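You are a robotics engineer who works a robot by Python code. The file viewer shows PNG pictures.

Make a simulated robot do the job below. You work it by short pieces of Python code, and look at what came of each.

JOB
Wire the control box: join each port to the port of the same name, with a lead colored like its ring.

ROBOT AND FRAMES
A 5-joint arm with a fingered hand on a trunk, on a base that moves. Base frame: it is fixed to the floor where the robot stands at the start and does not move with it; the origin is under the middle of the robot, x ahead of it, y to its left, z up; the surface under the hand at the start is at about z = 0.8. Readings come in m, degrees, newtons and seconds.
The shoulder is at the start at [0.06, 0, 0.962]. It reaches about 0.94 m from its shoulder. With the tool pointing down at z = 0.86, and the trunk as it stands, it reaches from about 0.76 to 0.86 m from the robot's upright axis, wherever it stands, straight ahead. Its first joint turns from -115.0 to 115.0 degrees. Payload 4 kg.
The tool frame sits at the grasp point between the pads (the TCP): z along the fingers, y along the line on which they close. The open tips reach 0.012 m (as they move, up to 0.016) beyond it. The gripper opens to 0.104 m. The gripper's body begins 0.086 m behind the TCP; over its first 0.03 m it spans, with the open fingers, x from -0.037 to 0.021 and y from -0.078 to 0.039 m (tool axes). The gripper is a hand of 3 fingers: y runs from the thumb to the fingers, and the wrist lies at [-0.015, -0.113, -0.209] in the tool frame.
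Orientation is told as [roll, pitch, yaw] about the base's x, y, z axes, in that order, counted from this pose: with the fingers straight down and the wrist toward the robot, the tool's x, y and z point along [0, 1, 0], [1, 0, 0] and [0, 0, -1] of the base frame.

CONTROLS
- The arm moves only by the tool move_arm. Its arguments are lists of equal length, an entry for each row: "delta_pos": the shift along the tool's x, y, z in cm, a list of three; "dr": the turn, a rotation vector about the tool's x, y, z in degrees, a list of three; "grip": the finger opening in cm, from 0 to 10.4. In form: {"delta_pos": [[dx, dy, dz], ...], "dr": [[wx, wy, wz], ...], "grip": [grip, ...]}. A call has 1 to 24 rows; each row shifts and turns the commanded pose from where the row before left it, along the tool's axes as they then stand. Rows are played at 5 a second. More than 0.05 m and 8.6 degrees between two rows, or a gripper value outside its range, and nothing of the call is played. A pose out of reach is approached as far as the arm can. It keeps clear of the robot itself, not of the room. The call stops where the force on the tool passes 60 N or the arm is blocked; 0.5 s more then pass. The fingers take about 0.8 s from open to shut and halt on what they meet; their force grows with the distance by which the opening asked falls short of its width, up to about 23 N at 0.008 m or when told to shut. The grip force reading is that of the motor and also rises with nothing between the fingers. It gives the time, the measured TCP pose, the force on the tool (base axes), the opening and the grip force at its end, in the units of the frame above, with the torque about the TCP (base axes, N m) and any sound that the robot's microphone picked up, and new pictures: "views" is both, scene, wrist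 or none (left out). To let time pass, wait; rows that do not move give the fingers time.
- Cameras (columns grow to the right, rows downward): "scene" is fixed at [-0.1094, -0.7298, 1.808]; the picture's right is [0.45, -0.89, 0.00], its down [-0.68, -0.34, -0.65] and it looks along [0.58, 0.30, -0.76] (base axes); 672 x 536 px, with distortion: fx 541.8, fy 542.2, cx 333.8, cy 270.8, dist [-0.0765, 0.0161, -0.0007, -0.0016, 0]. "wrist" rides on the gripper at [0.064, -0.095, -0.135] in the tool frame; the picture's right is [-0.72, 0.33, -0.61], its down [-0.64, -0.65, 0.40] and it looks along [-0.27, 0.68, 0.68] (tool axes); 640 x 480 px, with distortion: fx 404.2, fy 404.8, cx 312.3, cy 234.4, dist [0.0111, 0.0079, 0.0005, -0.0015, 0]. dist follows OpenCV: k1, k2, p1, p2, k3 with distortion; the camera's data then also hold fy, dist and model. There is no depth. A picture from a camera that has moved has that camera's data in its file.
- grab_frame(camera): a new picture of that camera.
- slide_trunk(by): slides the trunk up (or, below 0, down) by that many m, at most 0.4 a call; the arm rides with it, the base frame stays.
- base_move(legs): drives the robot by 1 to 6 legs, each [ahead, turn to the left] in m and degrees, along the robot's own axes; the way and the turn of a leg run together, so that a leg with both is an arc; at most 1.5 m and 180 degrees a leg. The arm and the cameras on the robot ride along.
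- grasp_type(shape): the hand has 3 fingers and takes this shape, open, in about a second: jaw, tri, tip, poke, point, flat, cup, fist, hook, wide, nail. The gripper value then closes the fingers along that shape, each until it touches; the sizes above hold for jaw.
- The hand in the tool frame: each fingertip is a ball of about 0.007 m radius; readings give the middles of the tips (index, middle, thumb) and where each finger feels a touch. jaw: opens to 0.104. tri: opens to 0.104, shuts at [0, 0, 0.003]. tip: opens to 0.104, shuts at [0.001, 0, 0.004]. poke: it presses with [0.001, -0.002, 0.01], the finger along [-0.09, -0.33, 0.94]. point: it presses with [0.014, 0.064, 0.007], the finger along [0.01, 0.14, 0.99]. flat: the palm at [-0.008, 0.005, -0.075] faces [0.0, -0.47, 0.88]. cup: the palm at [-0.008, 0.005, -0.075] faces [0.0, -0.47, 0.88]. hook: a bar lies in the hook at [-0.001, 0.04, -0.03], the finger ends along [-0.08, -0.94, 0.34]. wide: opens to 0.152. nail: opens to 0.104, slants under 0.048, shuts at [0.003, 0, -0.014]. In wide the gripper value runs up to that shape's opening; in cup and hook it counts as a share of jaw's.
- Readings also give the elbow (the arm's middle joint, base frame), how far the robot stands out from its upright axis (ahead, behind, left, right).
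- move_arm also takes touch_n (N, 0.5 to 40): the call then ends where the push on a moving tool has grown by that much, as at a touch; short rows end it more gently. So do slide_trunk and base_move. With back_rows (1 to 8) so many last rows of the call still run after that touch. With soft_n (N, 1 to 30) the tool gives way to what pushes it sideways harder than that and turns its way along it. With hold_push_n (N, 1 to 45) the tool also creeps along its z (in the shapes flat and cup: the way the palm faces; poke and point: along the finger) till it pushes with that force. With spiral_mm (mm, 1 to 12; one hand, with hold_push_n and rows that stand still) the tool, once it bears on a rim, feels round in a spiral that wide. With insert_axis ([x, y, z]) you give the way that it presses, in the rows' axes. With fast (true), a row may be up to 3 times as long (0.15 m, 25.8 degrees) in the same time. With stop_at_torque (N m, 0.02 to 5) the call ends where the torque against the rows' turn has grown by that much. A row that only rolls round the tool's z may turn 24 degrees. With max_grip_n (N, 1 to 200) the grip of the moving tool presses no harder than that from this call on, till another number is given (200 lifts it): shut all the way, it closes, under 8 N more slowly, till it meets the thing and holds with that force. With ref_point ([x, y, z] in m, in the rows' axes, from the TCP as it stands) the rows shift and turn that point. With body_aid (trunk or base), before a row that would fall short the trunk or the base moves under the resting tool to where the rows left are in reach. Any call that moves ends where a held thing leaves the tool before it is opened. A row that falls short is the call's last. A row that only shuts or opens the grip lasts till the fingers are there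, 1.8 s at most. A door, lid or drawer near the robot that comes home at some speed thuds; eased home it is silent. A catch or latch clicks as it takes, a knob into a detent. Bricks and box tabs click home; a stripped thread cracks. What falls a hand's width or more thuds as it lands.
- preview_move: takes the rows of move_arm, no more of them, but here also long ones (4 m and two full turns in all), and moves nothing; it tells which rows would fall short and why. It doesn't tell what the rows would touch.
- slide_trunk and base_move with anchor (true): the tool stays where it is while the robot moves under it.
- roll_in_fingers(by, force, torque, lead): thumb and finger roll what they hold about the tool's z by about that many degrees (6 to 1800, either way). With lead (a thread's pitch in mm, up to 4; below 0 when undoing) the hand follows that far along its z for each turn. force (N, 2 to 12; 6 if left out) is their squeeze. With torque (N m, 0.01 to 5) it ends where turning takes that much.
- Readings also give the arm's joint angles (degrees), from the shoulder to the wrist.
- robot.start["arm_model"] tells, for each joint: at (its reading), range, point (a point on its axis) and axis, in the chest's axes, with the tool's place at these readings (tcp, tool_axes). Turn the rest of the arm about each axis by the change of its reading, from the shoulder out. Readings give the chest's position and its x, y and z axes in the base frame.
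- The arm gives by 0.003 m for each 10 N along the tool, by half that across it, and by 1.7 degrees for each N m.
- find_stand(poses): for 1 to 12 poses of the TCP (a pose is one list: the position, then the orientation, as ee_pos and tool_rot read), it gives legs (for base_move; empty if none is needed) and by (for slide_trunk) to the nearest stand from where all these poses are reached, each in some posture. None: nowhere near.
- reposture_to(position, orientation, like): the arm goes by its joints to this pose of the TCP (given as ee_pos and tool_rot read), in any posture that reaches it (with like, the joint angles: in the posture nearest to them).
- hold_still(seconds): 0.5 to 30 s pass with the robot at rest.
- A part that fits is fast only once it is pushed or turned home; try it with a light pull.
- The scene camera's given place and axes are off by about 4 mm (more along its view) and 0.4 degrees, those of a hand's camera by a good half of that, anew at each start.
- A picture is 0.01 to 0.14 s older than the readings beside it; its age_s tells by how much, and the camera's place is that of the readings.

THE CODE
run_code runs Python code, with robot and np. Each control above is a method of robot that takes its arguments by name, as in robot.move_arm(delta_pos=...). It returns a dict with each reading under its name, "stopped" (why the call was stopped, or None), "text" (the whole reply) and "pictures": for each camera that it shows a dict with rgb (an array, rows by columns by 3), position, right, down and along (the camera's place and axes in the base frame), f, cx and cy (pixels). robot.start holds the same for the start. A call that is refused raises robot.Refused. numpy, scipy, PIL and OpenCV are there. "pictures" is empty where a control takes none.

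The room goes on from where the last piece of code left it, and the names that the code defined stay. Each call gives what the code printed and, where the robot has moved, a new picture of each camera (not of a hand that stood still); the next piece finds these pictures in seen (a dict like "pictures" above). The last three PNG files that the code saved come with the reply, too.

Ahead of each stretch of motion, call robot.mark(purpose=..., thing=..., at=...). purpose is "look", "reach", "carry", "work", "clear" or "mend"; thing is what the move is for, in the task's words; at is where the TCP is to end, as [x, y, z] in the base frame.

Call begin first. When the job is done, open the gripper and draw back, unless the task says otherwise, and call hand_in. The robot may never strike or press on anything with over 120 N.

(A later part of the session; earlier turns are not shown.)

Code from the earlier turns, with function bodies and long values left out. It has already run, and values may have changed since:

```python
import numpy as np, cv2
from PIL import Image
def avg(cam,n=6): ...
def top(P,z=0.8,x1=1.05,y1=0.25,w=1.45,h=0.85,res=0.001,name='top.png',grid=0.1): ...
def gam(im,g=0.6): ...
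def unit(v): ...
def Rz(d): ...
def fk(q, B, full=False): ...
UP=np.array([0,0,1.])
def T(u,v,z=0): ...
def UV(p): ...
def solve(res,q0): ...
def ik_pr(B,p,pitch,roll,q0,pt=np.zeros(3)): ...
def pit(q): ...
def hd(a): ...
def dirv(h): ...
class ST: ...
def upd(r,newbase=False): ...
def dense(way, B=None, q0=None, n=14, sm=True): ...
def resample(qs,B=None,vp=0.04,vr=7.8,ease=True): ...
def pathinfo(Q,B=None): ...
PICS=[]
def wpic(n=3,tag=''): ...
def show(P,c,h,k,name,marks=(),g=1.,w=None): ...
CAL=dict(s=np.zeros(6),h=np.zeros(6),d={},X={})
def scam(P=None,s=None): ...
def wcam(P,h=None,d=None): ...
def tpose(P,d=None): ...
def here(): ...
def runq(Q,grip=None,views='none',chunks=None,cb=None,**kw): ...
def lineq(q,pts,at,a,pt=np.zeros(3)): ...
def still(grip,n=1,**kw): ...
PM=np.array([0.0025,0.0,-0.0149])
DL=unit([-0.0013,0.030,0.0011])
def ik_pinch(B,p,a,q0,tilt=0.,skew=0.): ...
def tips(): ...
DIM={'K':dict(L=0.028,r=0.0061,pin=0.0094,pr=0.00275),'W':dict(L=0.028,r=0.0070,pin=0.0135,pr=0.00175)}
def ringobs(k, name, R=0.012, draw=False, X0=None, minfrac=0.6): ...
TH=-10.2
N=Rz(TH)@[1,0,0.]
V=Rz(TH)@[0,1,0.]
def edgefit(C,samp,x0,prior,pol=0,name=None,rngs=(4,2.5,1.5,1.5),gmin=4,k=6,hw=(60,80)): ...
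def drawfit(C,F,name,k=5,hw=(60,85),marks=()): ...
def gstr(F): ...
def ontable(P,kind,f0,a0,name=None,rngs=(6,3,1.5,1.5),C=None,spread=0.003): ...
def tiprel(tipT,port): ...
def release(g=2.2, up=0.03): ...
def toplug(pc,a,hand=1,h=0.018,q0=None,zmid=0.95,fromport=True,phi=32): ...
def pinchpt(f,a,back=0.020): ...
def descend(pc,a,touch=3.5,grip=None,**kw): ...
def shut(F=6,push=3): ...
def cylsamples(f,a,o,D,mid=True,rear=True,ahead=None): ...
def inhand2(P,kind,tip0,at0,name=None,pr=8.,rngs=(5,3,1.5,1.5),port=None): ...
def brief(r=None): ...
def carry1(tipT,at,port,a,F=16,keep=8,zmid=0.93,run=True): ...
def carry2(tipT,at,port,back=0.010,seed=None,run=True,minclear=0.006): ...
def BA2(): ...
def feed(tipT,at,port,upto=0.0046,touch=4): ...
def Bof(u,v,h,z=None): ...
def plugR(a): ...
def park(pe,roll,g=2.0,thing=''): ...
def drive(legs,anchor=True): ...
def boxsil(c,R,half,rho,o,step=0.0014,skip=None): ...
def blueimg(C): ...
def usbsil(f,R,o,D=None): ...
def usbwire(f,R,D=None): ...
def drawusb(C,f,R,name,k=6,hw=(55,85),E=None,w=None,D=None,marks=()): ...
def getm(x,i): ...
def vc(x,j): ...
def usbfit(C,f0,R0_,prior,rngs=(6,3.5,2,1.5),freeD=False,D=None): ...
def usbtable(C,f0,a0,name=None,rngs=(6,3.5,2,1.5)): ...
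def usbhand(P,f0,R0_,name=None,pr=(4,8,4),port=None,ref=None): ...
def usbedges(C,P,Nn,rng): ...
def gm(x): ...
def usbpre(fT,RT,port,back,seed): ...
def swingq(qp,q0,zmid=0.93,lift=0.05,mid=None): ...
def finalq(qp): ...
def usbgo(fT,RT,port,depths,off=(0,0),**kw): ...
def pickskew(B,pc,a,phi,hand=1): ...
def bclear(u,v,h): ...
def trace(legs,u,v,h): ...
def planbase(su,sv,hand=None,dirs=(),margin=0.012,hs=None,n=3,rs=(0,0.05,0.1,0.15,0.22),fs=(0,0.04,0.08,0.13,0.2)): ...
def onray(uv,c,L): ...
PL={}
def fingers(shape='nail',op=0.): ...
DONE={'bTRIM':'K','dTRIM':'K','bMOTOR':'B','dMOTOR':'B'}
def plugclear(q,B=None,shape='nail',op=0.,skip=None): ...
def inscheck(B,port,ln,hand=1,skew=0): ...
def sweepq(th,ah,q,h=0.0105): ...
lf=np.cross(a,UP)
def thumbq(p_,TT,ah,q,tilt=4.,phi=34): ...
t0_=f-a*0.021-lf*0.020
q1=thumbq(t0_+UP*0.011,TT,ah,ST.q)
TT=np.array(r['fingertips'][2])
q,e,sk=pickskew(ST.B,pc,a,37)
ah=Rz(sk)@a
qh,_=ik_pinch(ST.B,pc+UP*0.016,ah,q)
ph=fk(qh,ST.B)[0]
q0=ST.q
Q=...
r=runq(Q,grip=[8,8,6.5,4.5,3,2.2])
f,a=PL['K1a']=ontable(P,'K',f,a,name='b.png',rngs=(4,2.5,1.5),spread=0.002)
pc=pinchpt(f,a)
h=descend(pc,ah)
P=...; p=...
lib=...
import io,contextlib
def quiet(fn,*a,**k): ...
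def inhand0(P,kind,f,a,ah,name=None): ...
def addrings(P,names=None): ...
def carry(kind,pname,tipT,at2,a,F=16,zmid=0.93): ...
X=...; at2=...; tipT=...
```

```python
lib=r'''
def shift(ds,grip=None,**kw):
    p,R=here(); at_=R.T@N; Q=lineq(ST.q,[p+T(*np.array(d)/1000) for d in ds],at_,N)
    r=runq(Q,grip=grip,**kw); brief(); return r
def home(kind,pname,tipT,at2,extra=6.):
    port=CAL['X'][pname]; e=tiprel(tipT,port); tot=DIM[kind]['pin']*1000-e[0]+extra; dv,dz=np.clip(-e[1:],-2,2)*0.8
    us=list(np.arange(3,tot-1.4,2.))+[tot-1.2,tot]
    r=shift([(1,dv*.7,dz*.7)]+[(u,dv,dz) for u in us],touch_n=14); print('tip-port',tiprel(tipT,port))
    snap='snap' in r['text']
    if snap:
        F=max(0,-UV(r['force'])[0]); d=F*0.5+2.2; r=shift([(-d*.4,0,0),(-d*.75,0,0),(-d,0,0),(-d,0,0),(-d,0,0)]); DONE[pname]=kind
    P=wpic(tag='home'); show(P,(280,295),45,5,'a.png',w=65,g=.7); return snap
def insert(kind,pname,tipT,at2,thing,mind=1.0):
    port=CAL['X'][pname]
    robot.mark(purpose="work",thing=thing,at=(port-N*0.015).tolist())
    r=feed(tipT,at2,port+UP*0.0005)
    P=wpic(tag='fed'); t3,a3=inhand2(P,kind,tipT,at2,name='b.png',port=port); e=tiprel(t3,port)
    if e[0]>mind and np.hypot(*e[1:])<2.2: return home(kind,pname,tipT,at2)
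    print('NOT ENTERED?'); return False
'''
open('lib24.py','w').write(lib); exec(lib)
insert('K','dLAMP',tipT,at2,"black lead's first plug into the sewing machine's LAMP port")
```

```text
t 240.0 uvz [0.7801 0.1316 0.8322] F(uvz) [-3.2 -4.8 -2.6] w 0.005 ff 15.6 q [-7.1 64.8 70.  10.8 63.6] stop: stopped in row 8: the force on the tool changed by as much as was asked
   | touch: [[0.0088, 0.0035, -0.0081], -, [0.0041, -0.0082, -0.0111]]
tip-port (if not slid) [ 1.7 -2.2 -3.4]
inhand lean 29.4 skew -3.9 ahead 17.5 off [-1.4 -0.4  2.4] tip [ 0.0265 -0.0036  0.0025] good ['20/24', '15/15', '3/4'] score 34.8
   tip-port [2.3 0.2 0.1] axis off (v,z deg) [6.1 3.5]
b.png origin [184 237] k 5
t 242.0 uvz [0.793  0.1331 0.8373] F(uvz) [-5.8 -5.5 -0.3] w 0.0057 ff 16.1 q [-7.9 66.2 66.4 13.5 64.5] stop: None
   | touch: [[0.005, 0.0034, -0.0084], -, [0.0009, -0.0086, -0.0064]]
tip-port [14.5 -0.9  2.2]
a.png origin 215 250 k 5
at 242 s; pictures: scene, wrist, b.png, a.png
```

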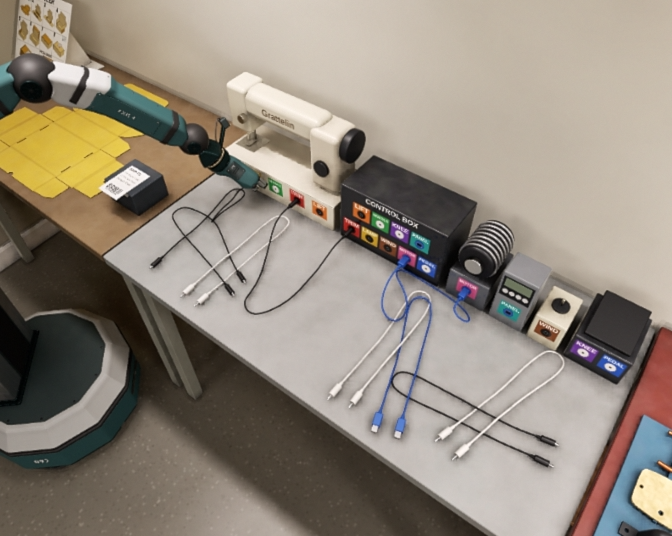

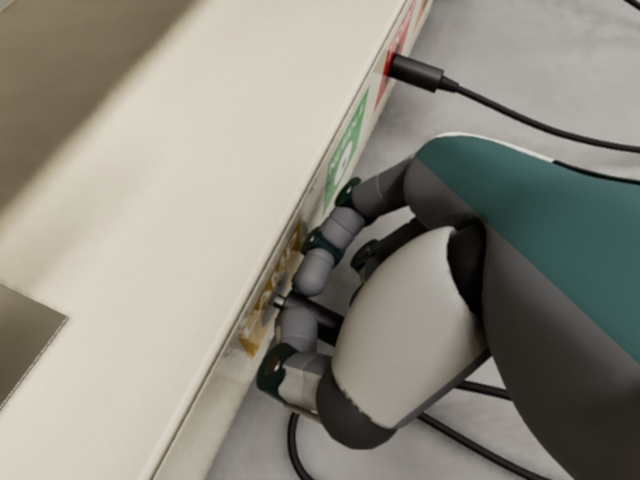

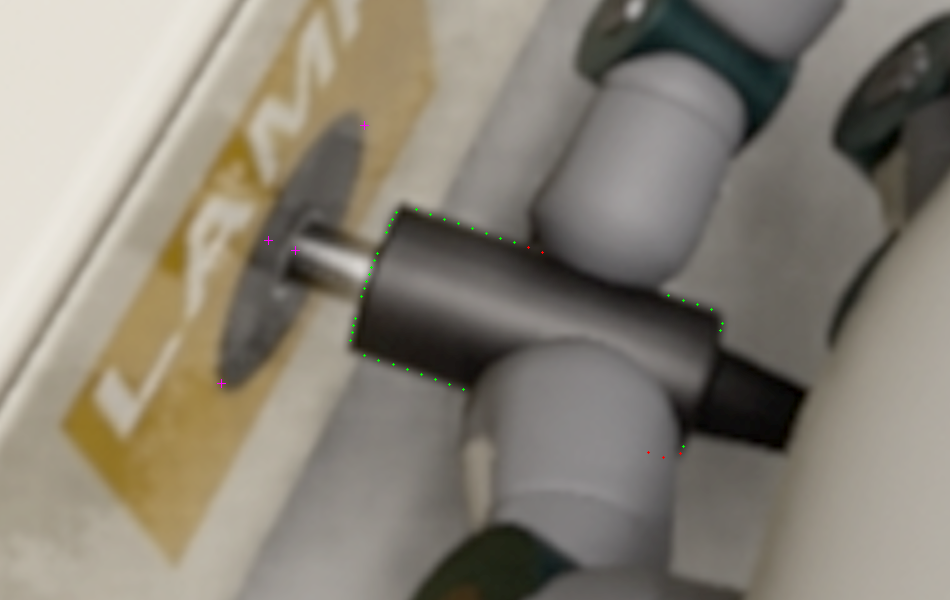

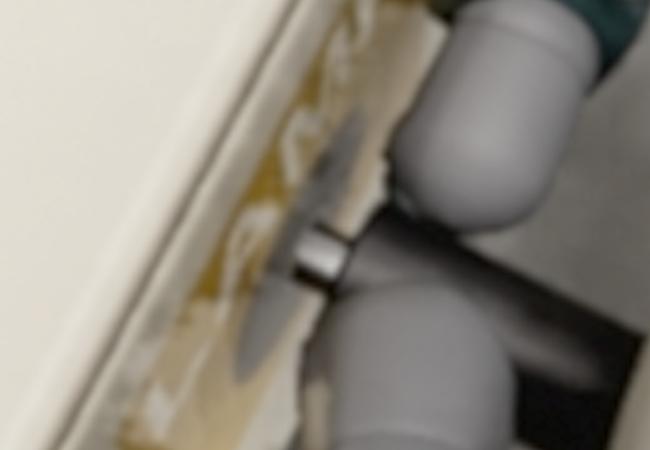

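```python
import re
def cmdoff():
    t=robot.preview_move(delta_pos=[[0,0,0]],dr=[[0,0,0]],grip=[ST.grip])['text']
    ft=np.array(eval(t.split('(base frame):')[1].strip().split('\n')[0])); return (ft-tips()).mean(0)
print(ST.r['fingertips'],UV(cmdoff())*1000,[ (UV(t-X['dLAMP'])*1000).round(1) for t in tips()])
for l in ST.log[-4:]: print(l['time'],l['fingertips'],l['moment'])
S=avg('scene',5); show(S,(235,190),45,10,'b.png',w=55,g=.8);
show(PICS[-1],(320,280),110,4,'a.png',w=120,g=.7);
```

```text
[[0.0072, 0.0081, -0.0137], [-0.0094, -0.0016, -0.0588], [0.0045, -0.0128, -0.0138]] [-0.3395  1.2124 -1.3471] [array([ -8.5, -11.5,   4. ]), array([-46.5, -13.5,  35. ]), array([-12. ,   8.7,   9.2])]
235.0 [[0.004, 0.0087, -0.0124], [-0.0094, -0.0016, -0.0588], [0.0031, -0.013, -0.0155]] [0.0, -0.01, -0.01]
237.3 [[0.0034, 0.0091, -0.0131], [-0.0094, -0.0016, -0.0588], [0.0043, -0.013, -0.0148]] [0.01, -0.01, -0.01]
240.0 [[0.0065, 0.0093, -0.0125], [-0.0094, -0.0016, -0.0588], [0.0025, -0.0121, -0.0136]] [0.05, 0.01, -0.09]
242.0 [[0.0072, 0.0081, -0.0137], [-0.0094, -0.0016, -0.0588], [0.0045, -0.0128, -0.0138]] [0.01, -0.02, -0.05]
b.png origin 180 145 k 10
a.png origin 200 170 k 4
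at 242 s; pictures: scene, wrist, b.png, a.png
```

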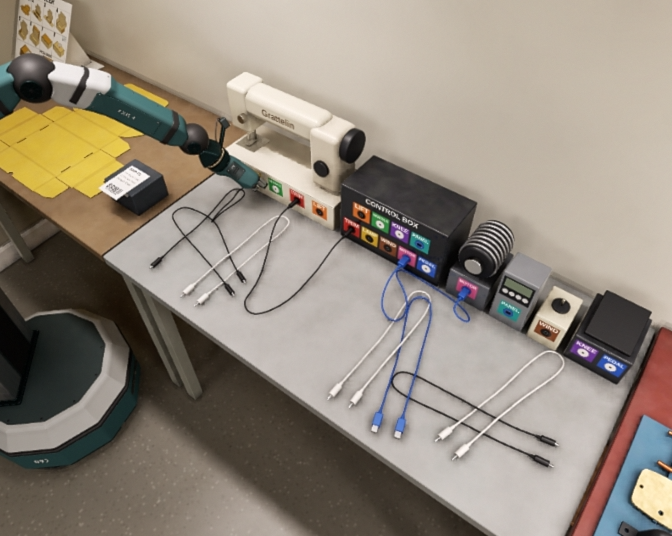

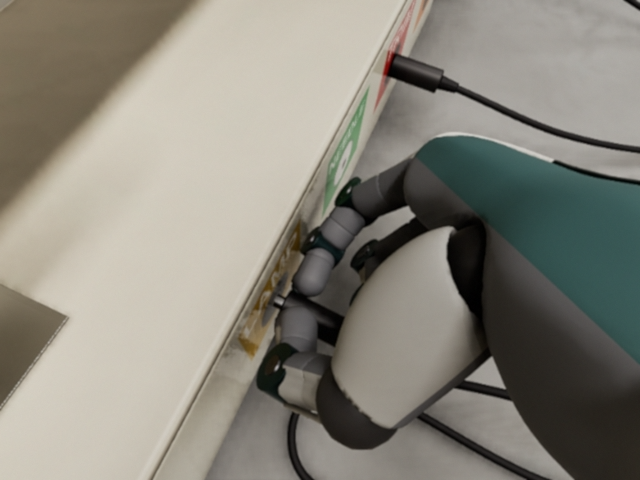

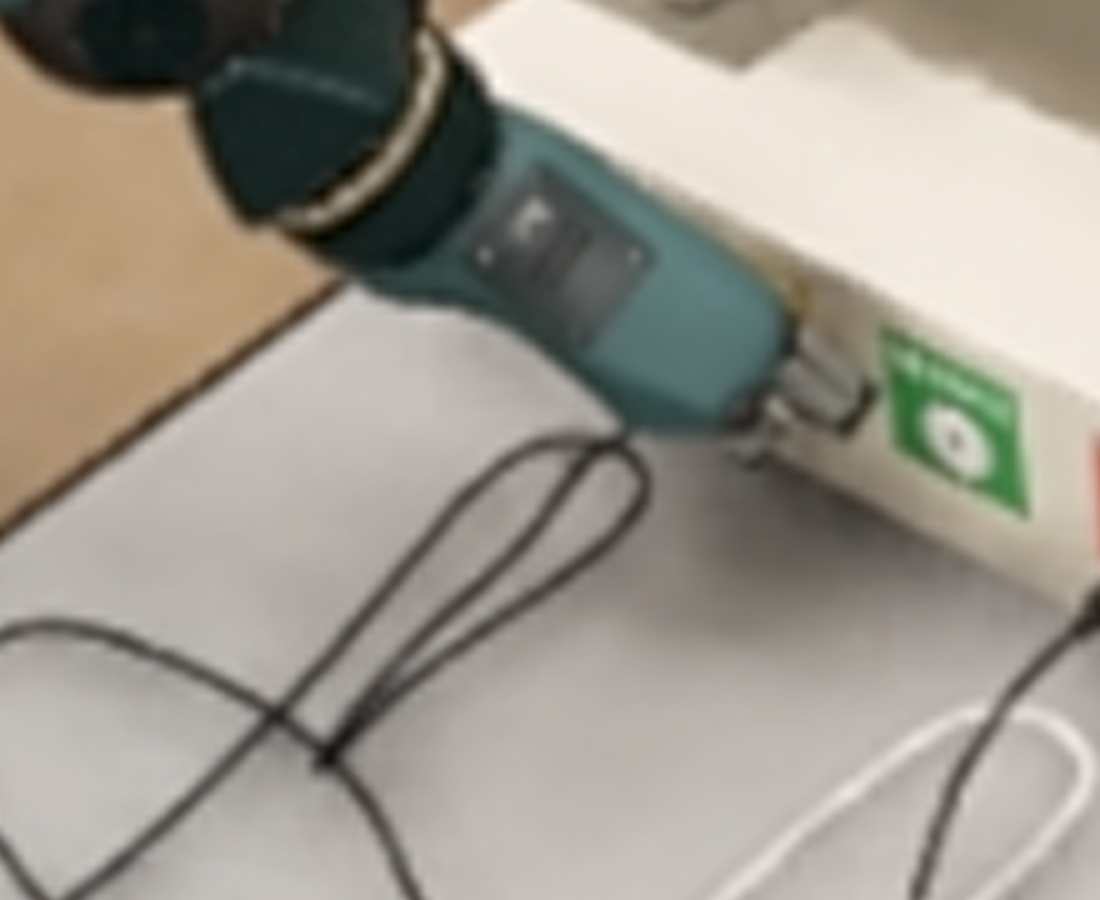

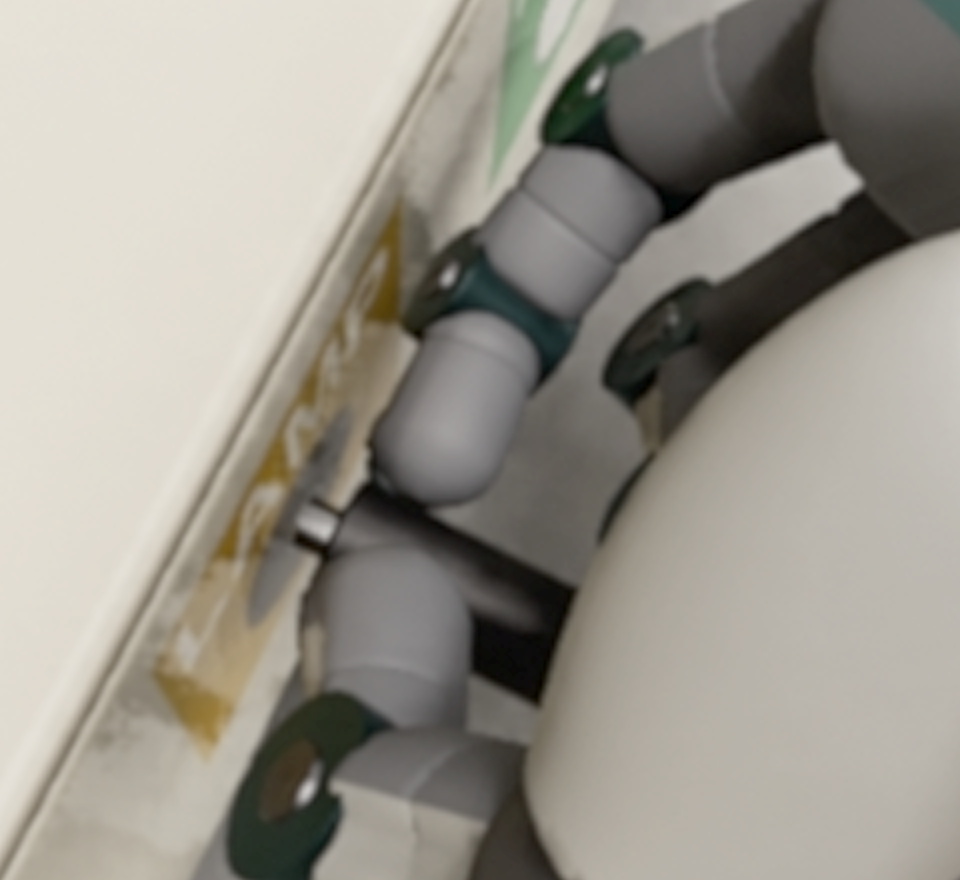

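```python
port=X['dLAMP']; robot.mark(purpose="mend",thing="black lead's plug in the sewing machine's LAMP port, gripped anew",at=(port-N*0.02).tolist())
p,R=here(); at_=unit([np.cos(np.radians(30)),0.0,np.sin(np.radians(30))]); pm=p+R@PM; tgt=port-N*0.0235+UP*0.001; print(UV(pm-port)*1000)
Q=lineq(ST.q,[pm-N*0.001,pm-N*0.003,pm*0.5+tgt*0.5,tgt,tgt],at_,N,PM)
r=runq(Q,grip=[2.0]*5); brief(); print(r['fingertips'],[(UV(t-port)*1000).round(1) for t in tips()])
P=wpic(tag='regrip'); C=wcam(P)
F=edgefit(C,lambda x:cylsamples(port-N*0.004+T(*x[:3])/1e3,unit(N+V*np.radians(x[3])+UP*np.radians(x[4])),C['position'],DIM['K']),np.zeros(6),lambda x:np.r_[x[0]/3,x[1:3]/0.5,x[3:5]/8],pol=1); print(F['x'],F['score']); drawfit(C,F,'a.png')
```

```text
[-13.6028  -3.5905   5.0869]
t 243.8 uvz [0.784  0.1398 0.8323] F(uvz) [-0.5  0.1  0. ] w 0.0202 ff 0.0 q [-7.8 66.1 66.1 17.7 67.2] stop: None
   | touch: [-, [-0.0119, -0.0001, -0.0235], -]
[[0.0042, 0.0177, -0.0129], [-0.0086, -0.0043, -0.0481], [0.0022, -0.0178, -0.0149]] [array([-20.6, -14.4,  -7.4]), array([-49.1,  -2.7,  23.2]), array([-23.3,  18.4,   6.2])]
[-0.3641  1.367  -0.261  -3.5574 -0.6917  0.2689] 46.704227825981036
a.png origin [209 236] k 5
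at 244 s; pictures: scene, wrist, a.png
```

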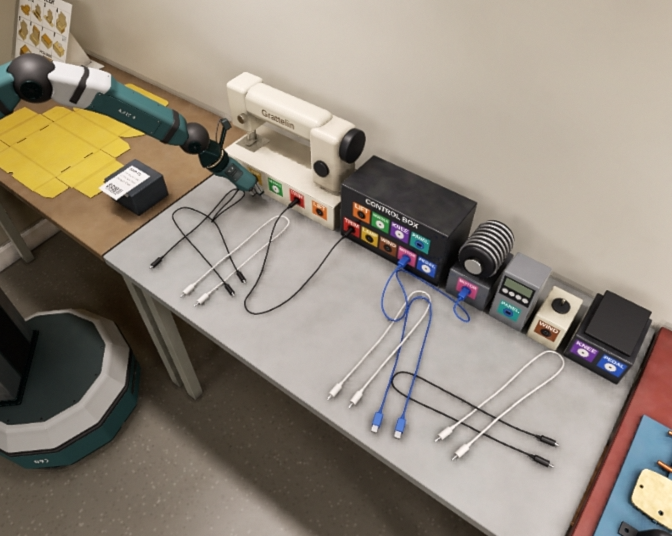

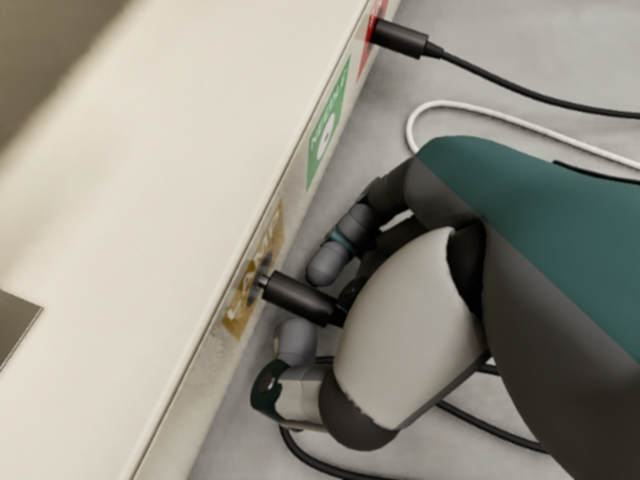

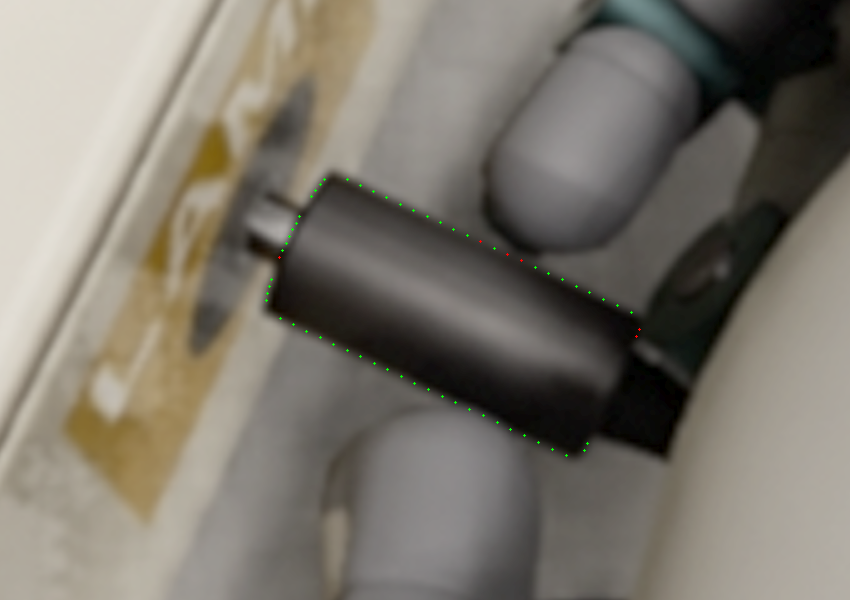

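```python
r=still(0,2,max_grip_n=13); brief(); print(r['fingertips'],[(UV(t-port)*1000).round(1) for t in tips()])
P=wpic(tag='regrip2'); p,R=here(); t3,a3=inhand2(P,'K',R.T@(port+N*0.005+V*0.001-p),R.T@N,port=port,name='b.png')
r=shift([(1,-0.8,0.3)]+[(u,-1.2,0.5) for u in (3,5,7,8.5,10)],touch_n=14); print(tiprel(t3,port),r['fingertips'])
P=wpic(tag='home'); show(P,(280,295),45,5,'a.png',w=65,g=.7);
```

```text
t 245.3 uvz [0.7841 0.1394 0.8322] F(uvz) [-0.6 -1.5  0. ] w 0.0077 ff 13.2 q [-7.8 66.1 65.9 17.8 67.2] stop: None
   | meanF(uvz) [-0.4 -1.3  0.2]
   | touch: [[0.0034, 0.0059, -0.014], -, [0.002, -0.007, -0.0157]]
[[0.0029, 0.01, -0.0139], [-0.0087, -0.0034, -0.0541], [0.0035, -0.0132, -0.0156]] [array([-22.1,  -7.8,  -4.5]), array([-52.1,  -5.9,  27.6]), array([-22.5,  13.2,   5.6])]
inhand lean 29.7 skew 4.7 ahead 16.4 off [ 0.3  0.2 -0.5] tip [ 0.0258  0.0007 -0.0025] good ['22/24', '14/15', '4/4'] score 33.9
   tip-port [5.3 0.3 0. ] axis off (v,z deg) [-4.3 -1.7]
b.png origin [195 232] k 5
t 246.8 uvz [0.7893 0.1377 0.8322] F(uvz) [-8.5 -1.4 -0.1] w 0.008 ff 12.8 q [-8.  67.2 63.6 19.3 67.7] stop: None
   | touch: [[0.0029, 0.0051, -0.0141], -, [0.0021, -0.0074, -0.0162]]
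   | heard: snap
[ 8.6 -1.5  0.2] [[0.0029, 0.01, -0.0139], [-0.0092, -0.0024, -0.0597], [0.0021, -0.0126, -0.0171]]
a.png origin 215 250 k 5
at 247 s; pictures: scene, wrist, b.png, a.png
```

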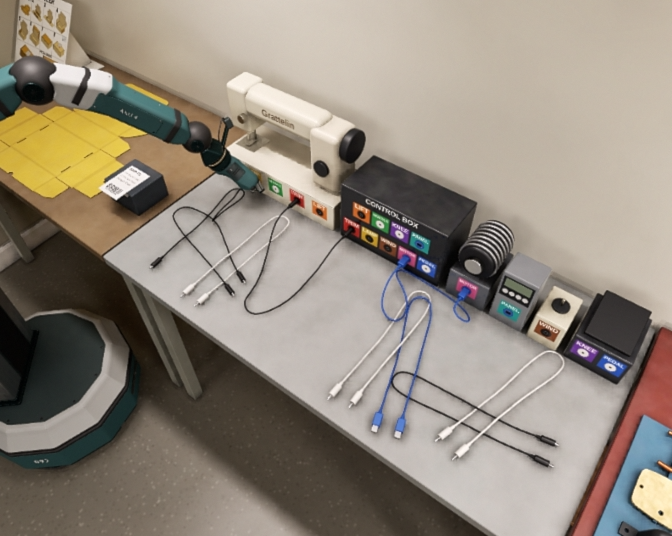

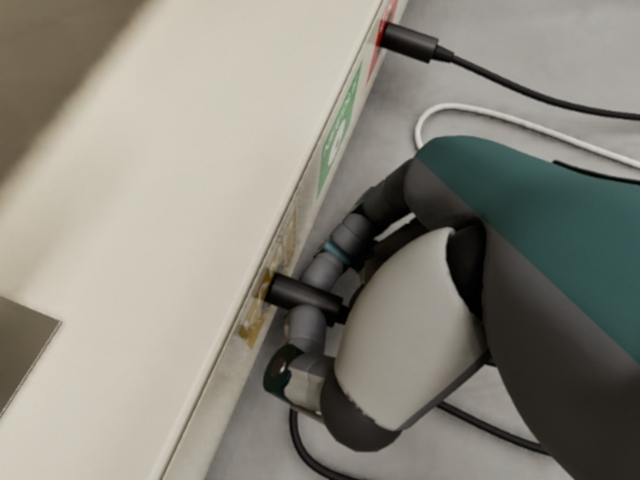

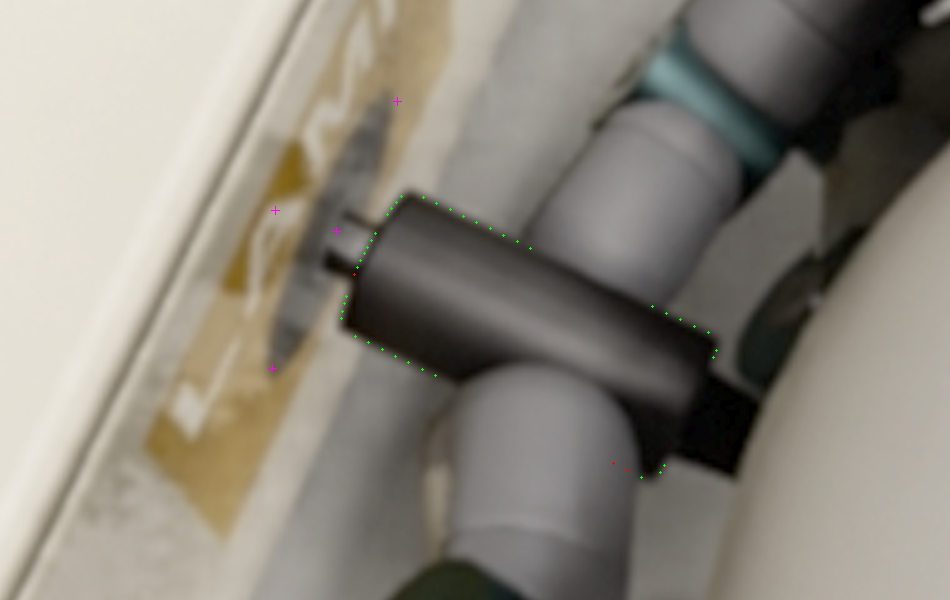

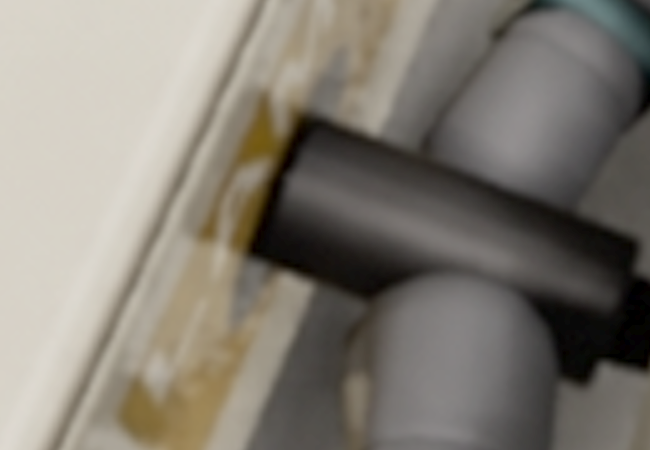

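```python
def pullchk():
    F=max(0,-UV(ST.r['force'])[0]); d=F*0.5+2.4; return shift([(-d*.4,0,0),(-d*.75,0,0),(-d,0,0),(-d,0,0),(-d,0,0)])
r=pullchk(); DONE['dLAMP']='K'
S=avg('scene',4); f,a=PL['K1b']=ontable(None,'K',*PL['K1b'],C=scam(S),rngs=(2,1.2,1),spread=0.002)
pc=pinchpt(f,a)
for phi in (28,32): print(phi,pickskew(ST.B,pc,a,phi))
top(scam(S),z=0.805,x1=0.85,y1=0.25,w=0.5,h=0.5,res=0.0007,name='b.png');
```

```text
t 248.1 uvz [0.789  0.1384 0.8316] F(uvz) [ 1.4 -2.3 -0.2] w 0.0074 ff 12.6 q [-7.9 66.7 64.6 18.7 67.4] stop: None
   | meanF(uvz) [ 1.4 -2.4  0.5]
   | touch: [[0.0038, 0.006, -0.0142], -, [0.0025, -0.0073, -0.0155]]
ontable front [0.4564 0.0746 0.8073] moved [  2.  -10.5] hd 153.5 pitch -0.7 good ['2/44', '8/15', '0/4'] score 7.1
28 (array([   7.146 ,   82.8293,   43.675 ,  101.2227, -140.7545]), np.float64(2.594156492180563e-13), np.float64(22.083941117971733))
32 (array([   7.0724,   86.4949,   37.4639,  105.9541, -136.2959]), np.float64(5.472763936775737e-12), np.float64(19.219715024212036))
at 248 s; pictures: scene, wrist, b.png
```

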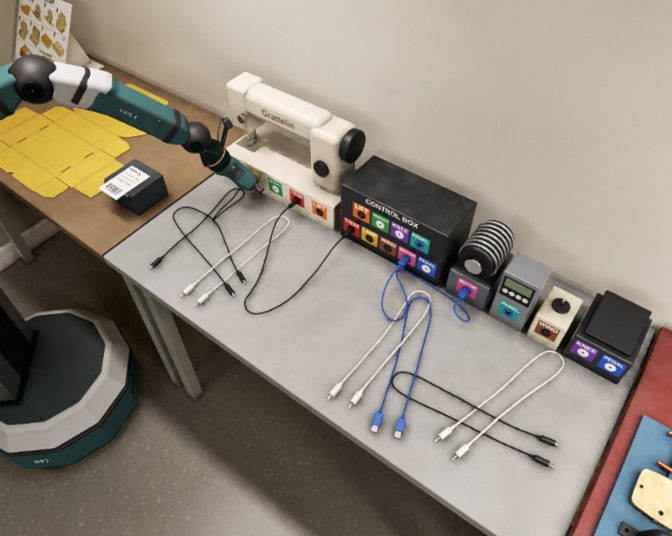

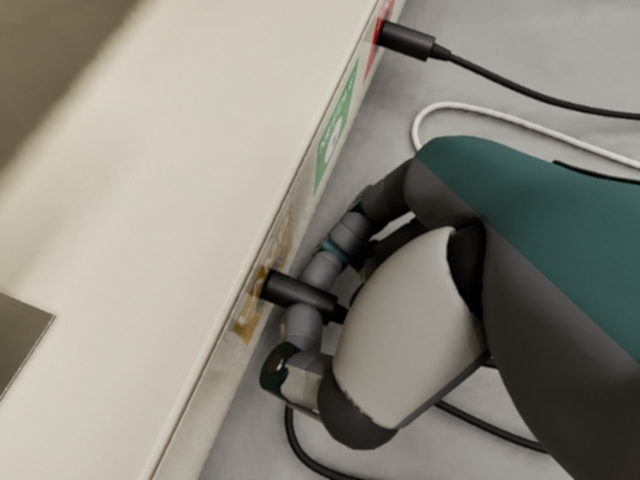

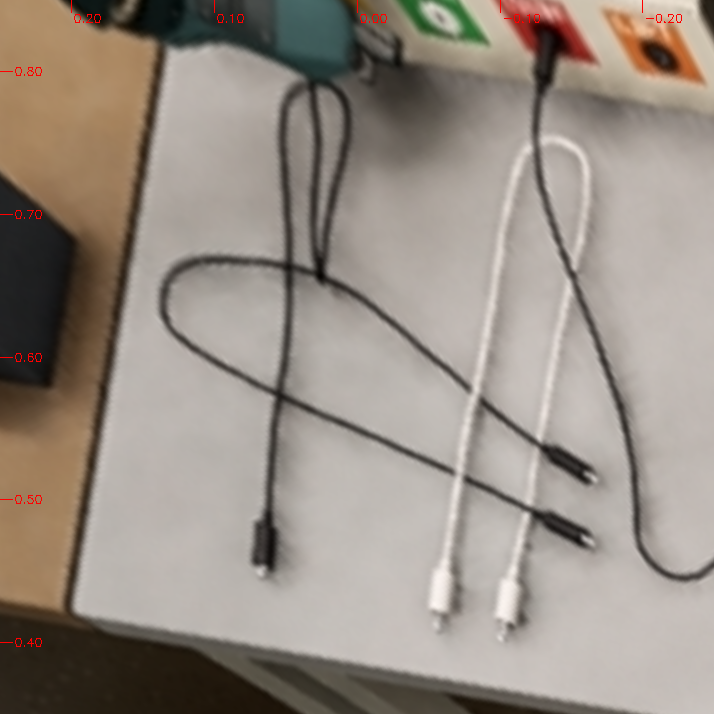

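```python
f,a=PL['K1b']=ontable(None,'K',np.array([0.455,0.066,0]),dirv(177),C=scam(S),rngs=(2,1.2,1),spread=0.002)
pc=pinchpt(f,a)
for phi in (28,32): print(phi,pickskew(ST.B,pc,a,phi))
Pk=[P_ for P_ in PICS if P_['tag']=='parkK1'][-1]; show(Pk,(245,165),55,8,'a.png',w=60,g=.45);
Pc=[P_ for P_ in PICS if P_['tag']=='carry'][-1]; Image.fromarray(gam(Pc['rgb'],.7)).save('b.png')
```

```text
ontable front [0.4528 0.0643 0.8073] moved [-2.2 -1.7] hd 173.7 pitch -1.0 good ['44/44', '15/15', '4/4'] score 57.9
28 (array([   7.5039,   83.5898,   42.0735,  102.0638, -140.7545]), np.float64(1.6668928759644167e-12), np.float64(1.5291898795952363))
32 (array([   7.4307,   87.4643,   35.4507,  106.9979, -136.2959]), np.float64(2.3808738845400017e-13), np.float64(-1.3354344442930426))
a.png origin 185 110 k 8
at 248 s; pictures: a.png, b.png
```

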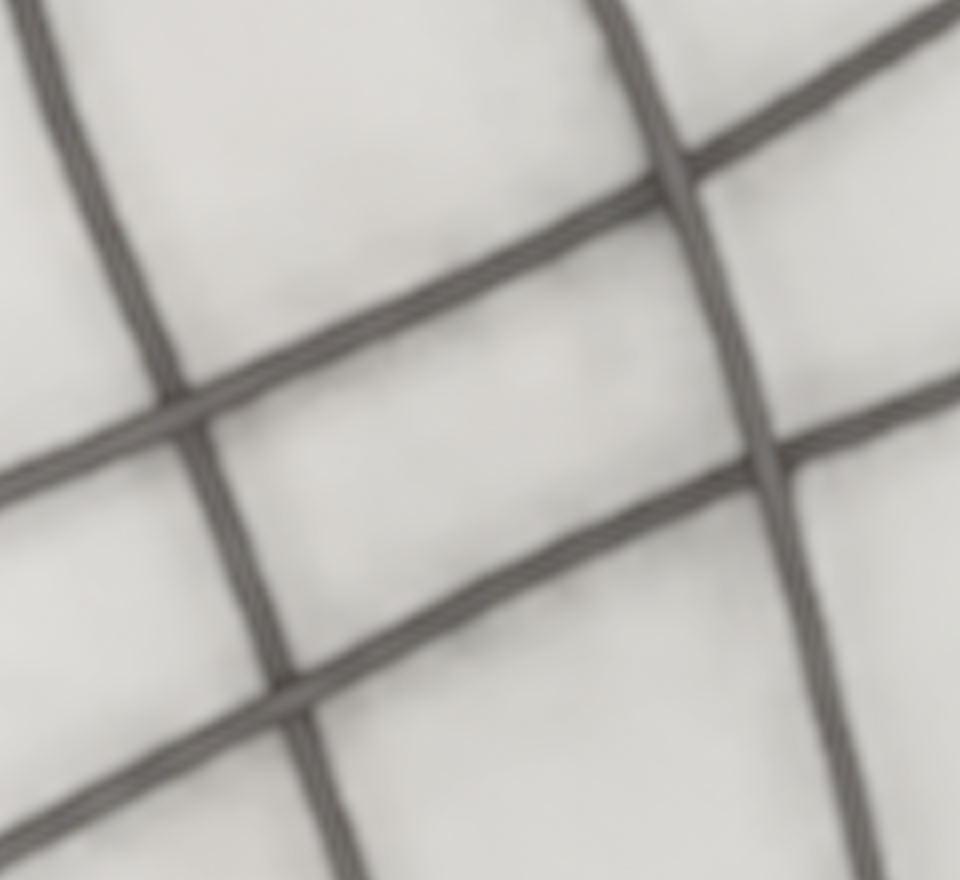

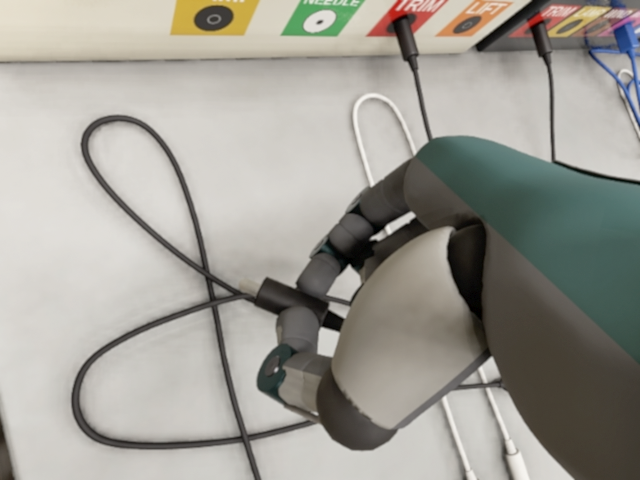

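```python
lib=r'''
def goplug(kind,f,a,phi=30,off=0.,prev='',thing='',grip=2.1,back=0.020,fromport=True,zmid=0.93,h=0.016):
    pc=pinchpt(f,a,back)+np.cross(a,UP)*off
    q,e,sk=pickskew(ST.B,pc,a,phi); ah=Rz(sk)@a; print('skew %.1f'%sk,round(e,1),q.round())
    if fromport:
        Qr=release(); Q=np.r_[Qr,toplug(pc,ah,q0=Qr[-1],phi=phi,zmid=zmid,h=h)]; pathinfo(Q[4:])
        n=len(Q); n1=max(n-20,min(12,n-6))
        robot.mark(purpose="clear",thing=prev,at=fk(Q[n1-1],ST.B)[0].tolist()); runq(Q[:n1],grip=[2.0]*n1); wpic(tag='retreat'); Q=Q[n1:]
    else: Q=toplug(pc,ah,fromport=False,phi=phi,zmid=zmid,h=h); pathinfo(Q)
    robot.mark(purpose="reach",thing=thing,at=pc.tolist())
    runq(Q,grip=grip); brief(); P=wpic(tag='pregrasp')
    f2,a2=ontable(P,kind,f,a,name='b.png',rngs=(5,3,1.5,1.5),spread=0.002)
    return f2,a2,ah
def grab(kind,f,a,ah,off=0.,back=0.020,F=6):
    pc=pinchpt(f,a,back)+np.cross(a,UP)*off
    h=descend(pc,ah)
    if h>0.0027: print('TOO HIGH'); return None,None
    shut(F=F); P=wpic(tag='grip'); return inhand0(P,kind,f,a,ah,name='a.png')
'''
open('lib25.py','w').write(lib); exec(lib)
f,a,ah=goplug('K',f,a,phi=30,prev="black lead's plug in the sewing machine's LAMP port",thing="black lead for LAMP, second plug")
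if np.linalg.norm(f-PL['K1b'][0])<0.005: tipT,at2=grab('K',f,a,ah)
```

```text
skew 0.1 0.0 [   7.   85.   39.  104. -138.]
grasp [   7.   85.   39.  104. -138.] err 0.0 lean 30.0 clear (np.float64(0.017198071643902208), 6)
rows 29 min clear 0.033 part 6 row 28 qmin [  -6.   53.   42.   19. -138.] qmax [  7.  83.  76. 105.  64.]
t 255.6 uvz [0.4496 0.1443 0.81  ] F(uvz) [0.5 0.4 0.2] w 0.0211 ff 0.2 q [   7.5   83.1   41.1  104.5 -138.3] stop: None
ontable front [0.4548 0.0655 0.8073] moved [2.  1.3] hd 173.5 pitch -1.0 good ['29/44', '15/15', '2/4'] score 36.5
b.png origin [203 253] k 5
t 258.3 uvz [0.4504 0.1477 0.7955] F(uvz) [-0.3 -1.   3.2] w 0.0206 ff 0.0 q [   7.1   85.1   39.7  104.  -138.1] stop: stopped in row 11: the force on the tool changed by as much as was asked
   | touch: [-, -, [-0.0021, -0.0205, -0.0067]]
tips-pc mm [[0.7, 18.3, 1.6], [-1.6, -16.7, 0.4]] lean 30.2
t 260.6 uvz [0.4499 0.1472 0.7936] F(uvz) [-0.5 -0.5  2. ] w 0.0085 ff 5.9 q [   7.2   85.2   39.6  104.  -138.1] stop: None
   | meanF(uvz) [ 0.3 -0.5  2.5]
   | touch: [[0.0029, 0.0046, -0.013], -, [0.0019, -0.01, -0.0125]]
[[0.4736, 0.0742, 0.8085], [0.4732, 0.0513, 0.8091]]
inhand lean 31.4 skew -0.4 ahead 18.8 off [-1.3 -0.4  2.1] tip [ 0.0264 -0.0019  0.0013] good ['20/24', '15/15', '2/4'] score 28.6
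a.png origin [185 233] k 5
at 261 s; pictures: scene, wrist, b.png, a.png
```

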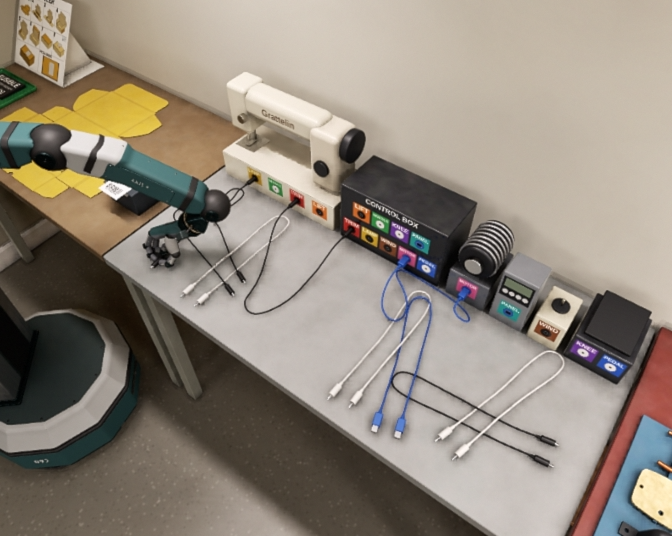

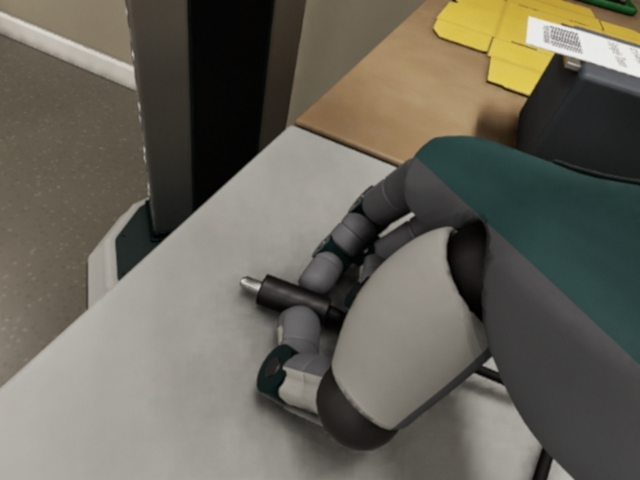

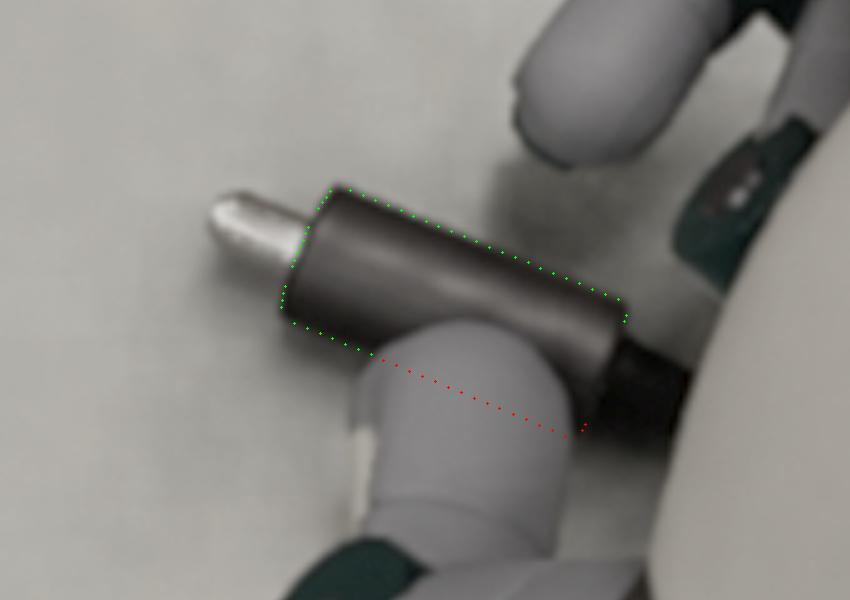

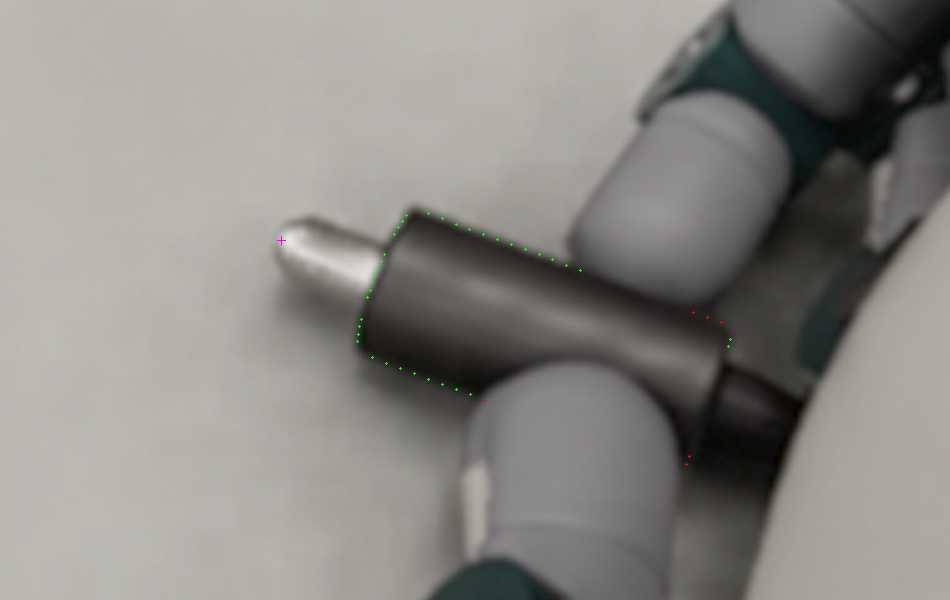

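```python
port=X['bLAMP']
def liftpark(a,pe,roll,F=13):
    p,R=here(); pm=p+R@PM
    Ql=lineq(ST.q,[pm+UP*h for h in (0.004,0.012,0.022)],R.T@a,a,PM); q=Ql[-1]; p=fk(q,ST.B)[0]
    Q=np.r_[Ql,resample(dense([(p+UP*0.05,pit(q),q[4]),(pe+UP*0.01-N*0.04,190,(q[4]+roll)/2+20),(pe,180,roll)],q0=q))]; pathinfo(Q[3:])
    r=runq(Q,max_grip_n=F); brief(); return r
robot.mark(purpose="carry",thing="black lead's second plug to the control box's LAMP port",at=(port-N*0.04).tolist())
r=liftpark(ah,T(0.58,0.20,0.90),35)
P=wpic(tag='parkhold'); tipT,at2=inhand2(P,'K',tipT,at2)
if not r['stopped']:
    u0,v0,_=UV(ST.B[:3]); h0=ST.B[3]-TH; d=(u0-0.082)/np.cos(np.radians(h0)); print(d,h0)
    r=drive([[-round(d,3),0],[0,round(-90-h0,1)]]); P=wpic(tag='parkhold'); tipT,at2=inhand2(P,'K',tipT,at2)
```

```text
rows 25 min clear 0.061 part 6 row 0 qmin [  -1.   46.   45.   47. -138.] qmax [  7.  78.  87. 105.  35.]
t 267.1 uvz [0.5811 0.1996 0.8988] F(uvz) [-0.4  0.1 -0.4] w 0.0067 ff 6.1 q [-0.2 46.1 87.  46.8 35.2] stop: None
   | touch: [[0.0024, 0.0041, -0.0115], -, [0.0026, -0.0085, -0.0125]]
inhand lean 29.3 skew -2.9 ahead 18.7 off [-1.2  0.2  2.2] tip [ 0.0266 -0.0037  0.0017] good ['22/24', '15/15', '4/4'] score 38.8
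0.08214709558431396 -45.42465905974153
t 276.3 uvz [0.5832 0.2    0.8994] F(uvz) [ 0.2 -0.3 -0.3] w 0.0067 ff 5.8 q [-48.4  64.2  51.8  64.3  39.2] stop: None
   | touch: [[0.0023, 0.0051, -0.0119], -, [0.0026, -0.0078, -0.0124]]
centre [0.082 0.657 1.142] hd -89.9 shoulder [0.082 0.597 1.142]
inhand lean 28.4 skew -2.3 ahead 18.7 off [-1.2  0.1  2.2] tip [ 0.0268 -0.0035  0.0014] good ['23/24', '15/15', '4/4'] score 39.3
at 276 s; pictures: scene, wrist
```

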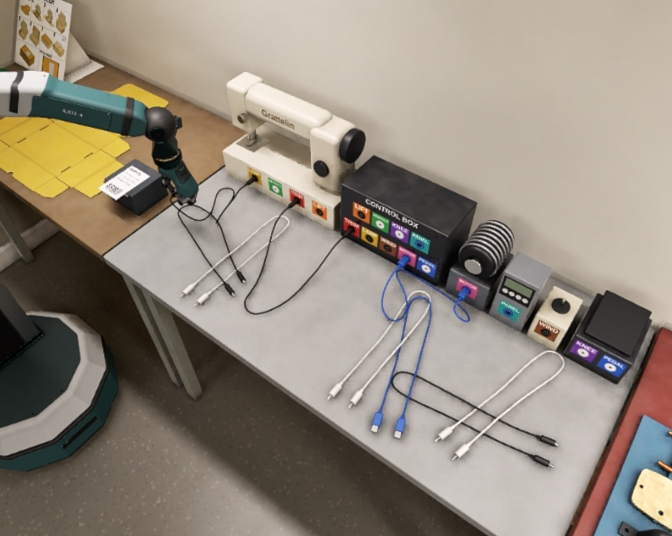

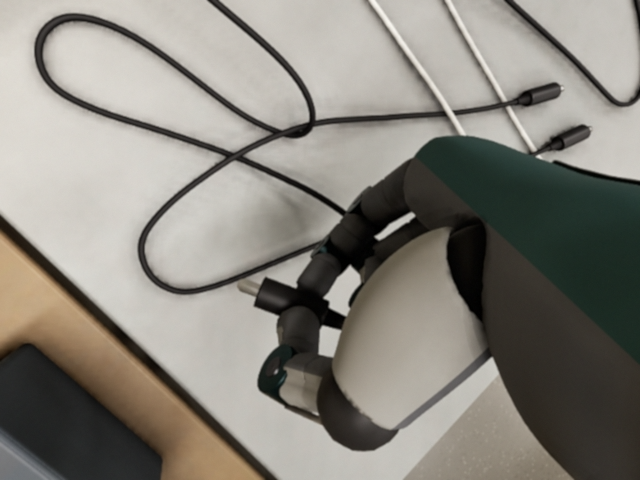

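```python
r=upd(robot.base_move(legs=[[0.45,0]],touch_n=3),True); brief(); print(UV(ST.B[:3]),ST.B[3]-TH)
P=wpic(tag='parkhold'); tipT,at2=inhand2(P,'K',tipT,at2)
```

```text
t 285.6 uvz [ 0.5802 -0.2448  0.8991] F(uvz) [-0.3  0.1 -0.6] w 0.0067 ff 5.9 q [-48.4  64.2  51.8  64.3  39.2] stop: None
   | touch: [[0.0023, 0.0048, -0.0108], -, [0.0035, -0.0084, -0.0125]]
[0.0819 0.2146 1.1423] -90.11765858382822
inhand lean 27.8 skew -2.1 ahead 18.7 off [-1.2  0.   2.3] tip [ 0.027  -0.0035  0.0012] good ['17/24', '15/15', '4/4'] score 33.6
at 286 s; pictures: scene, wrist
```

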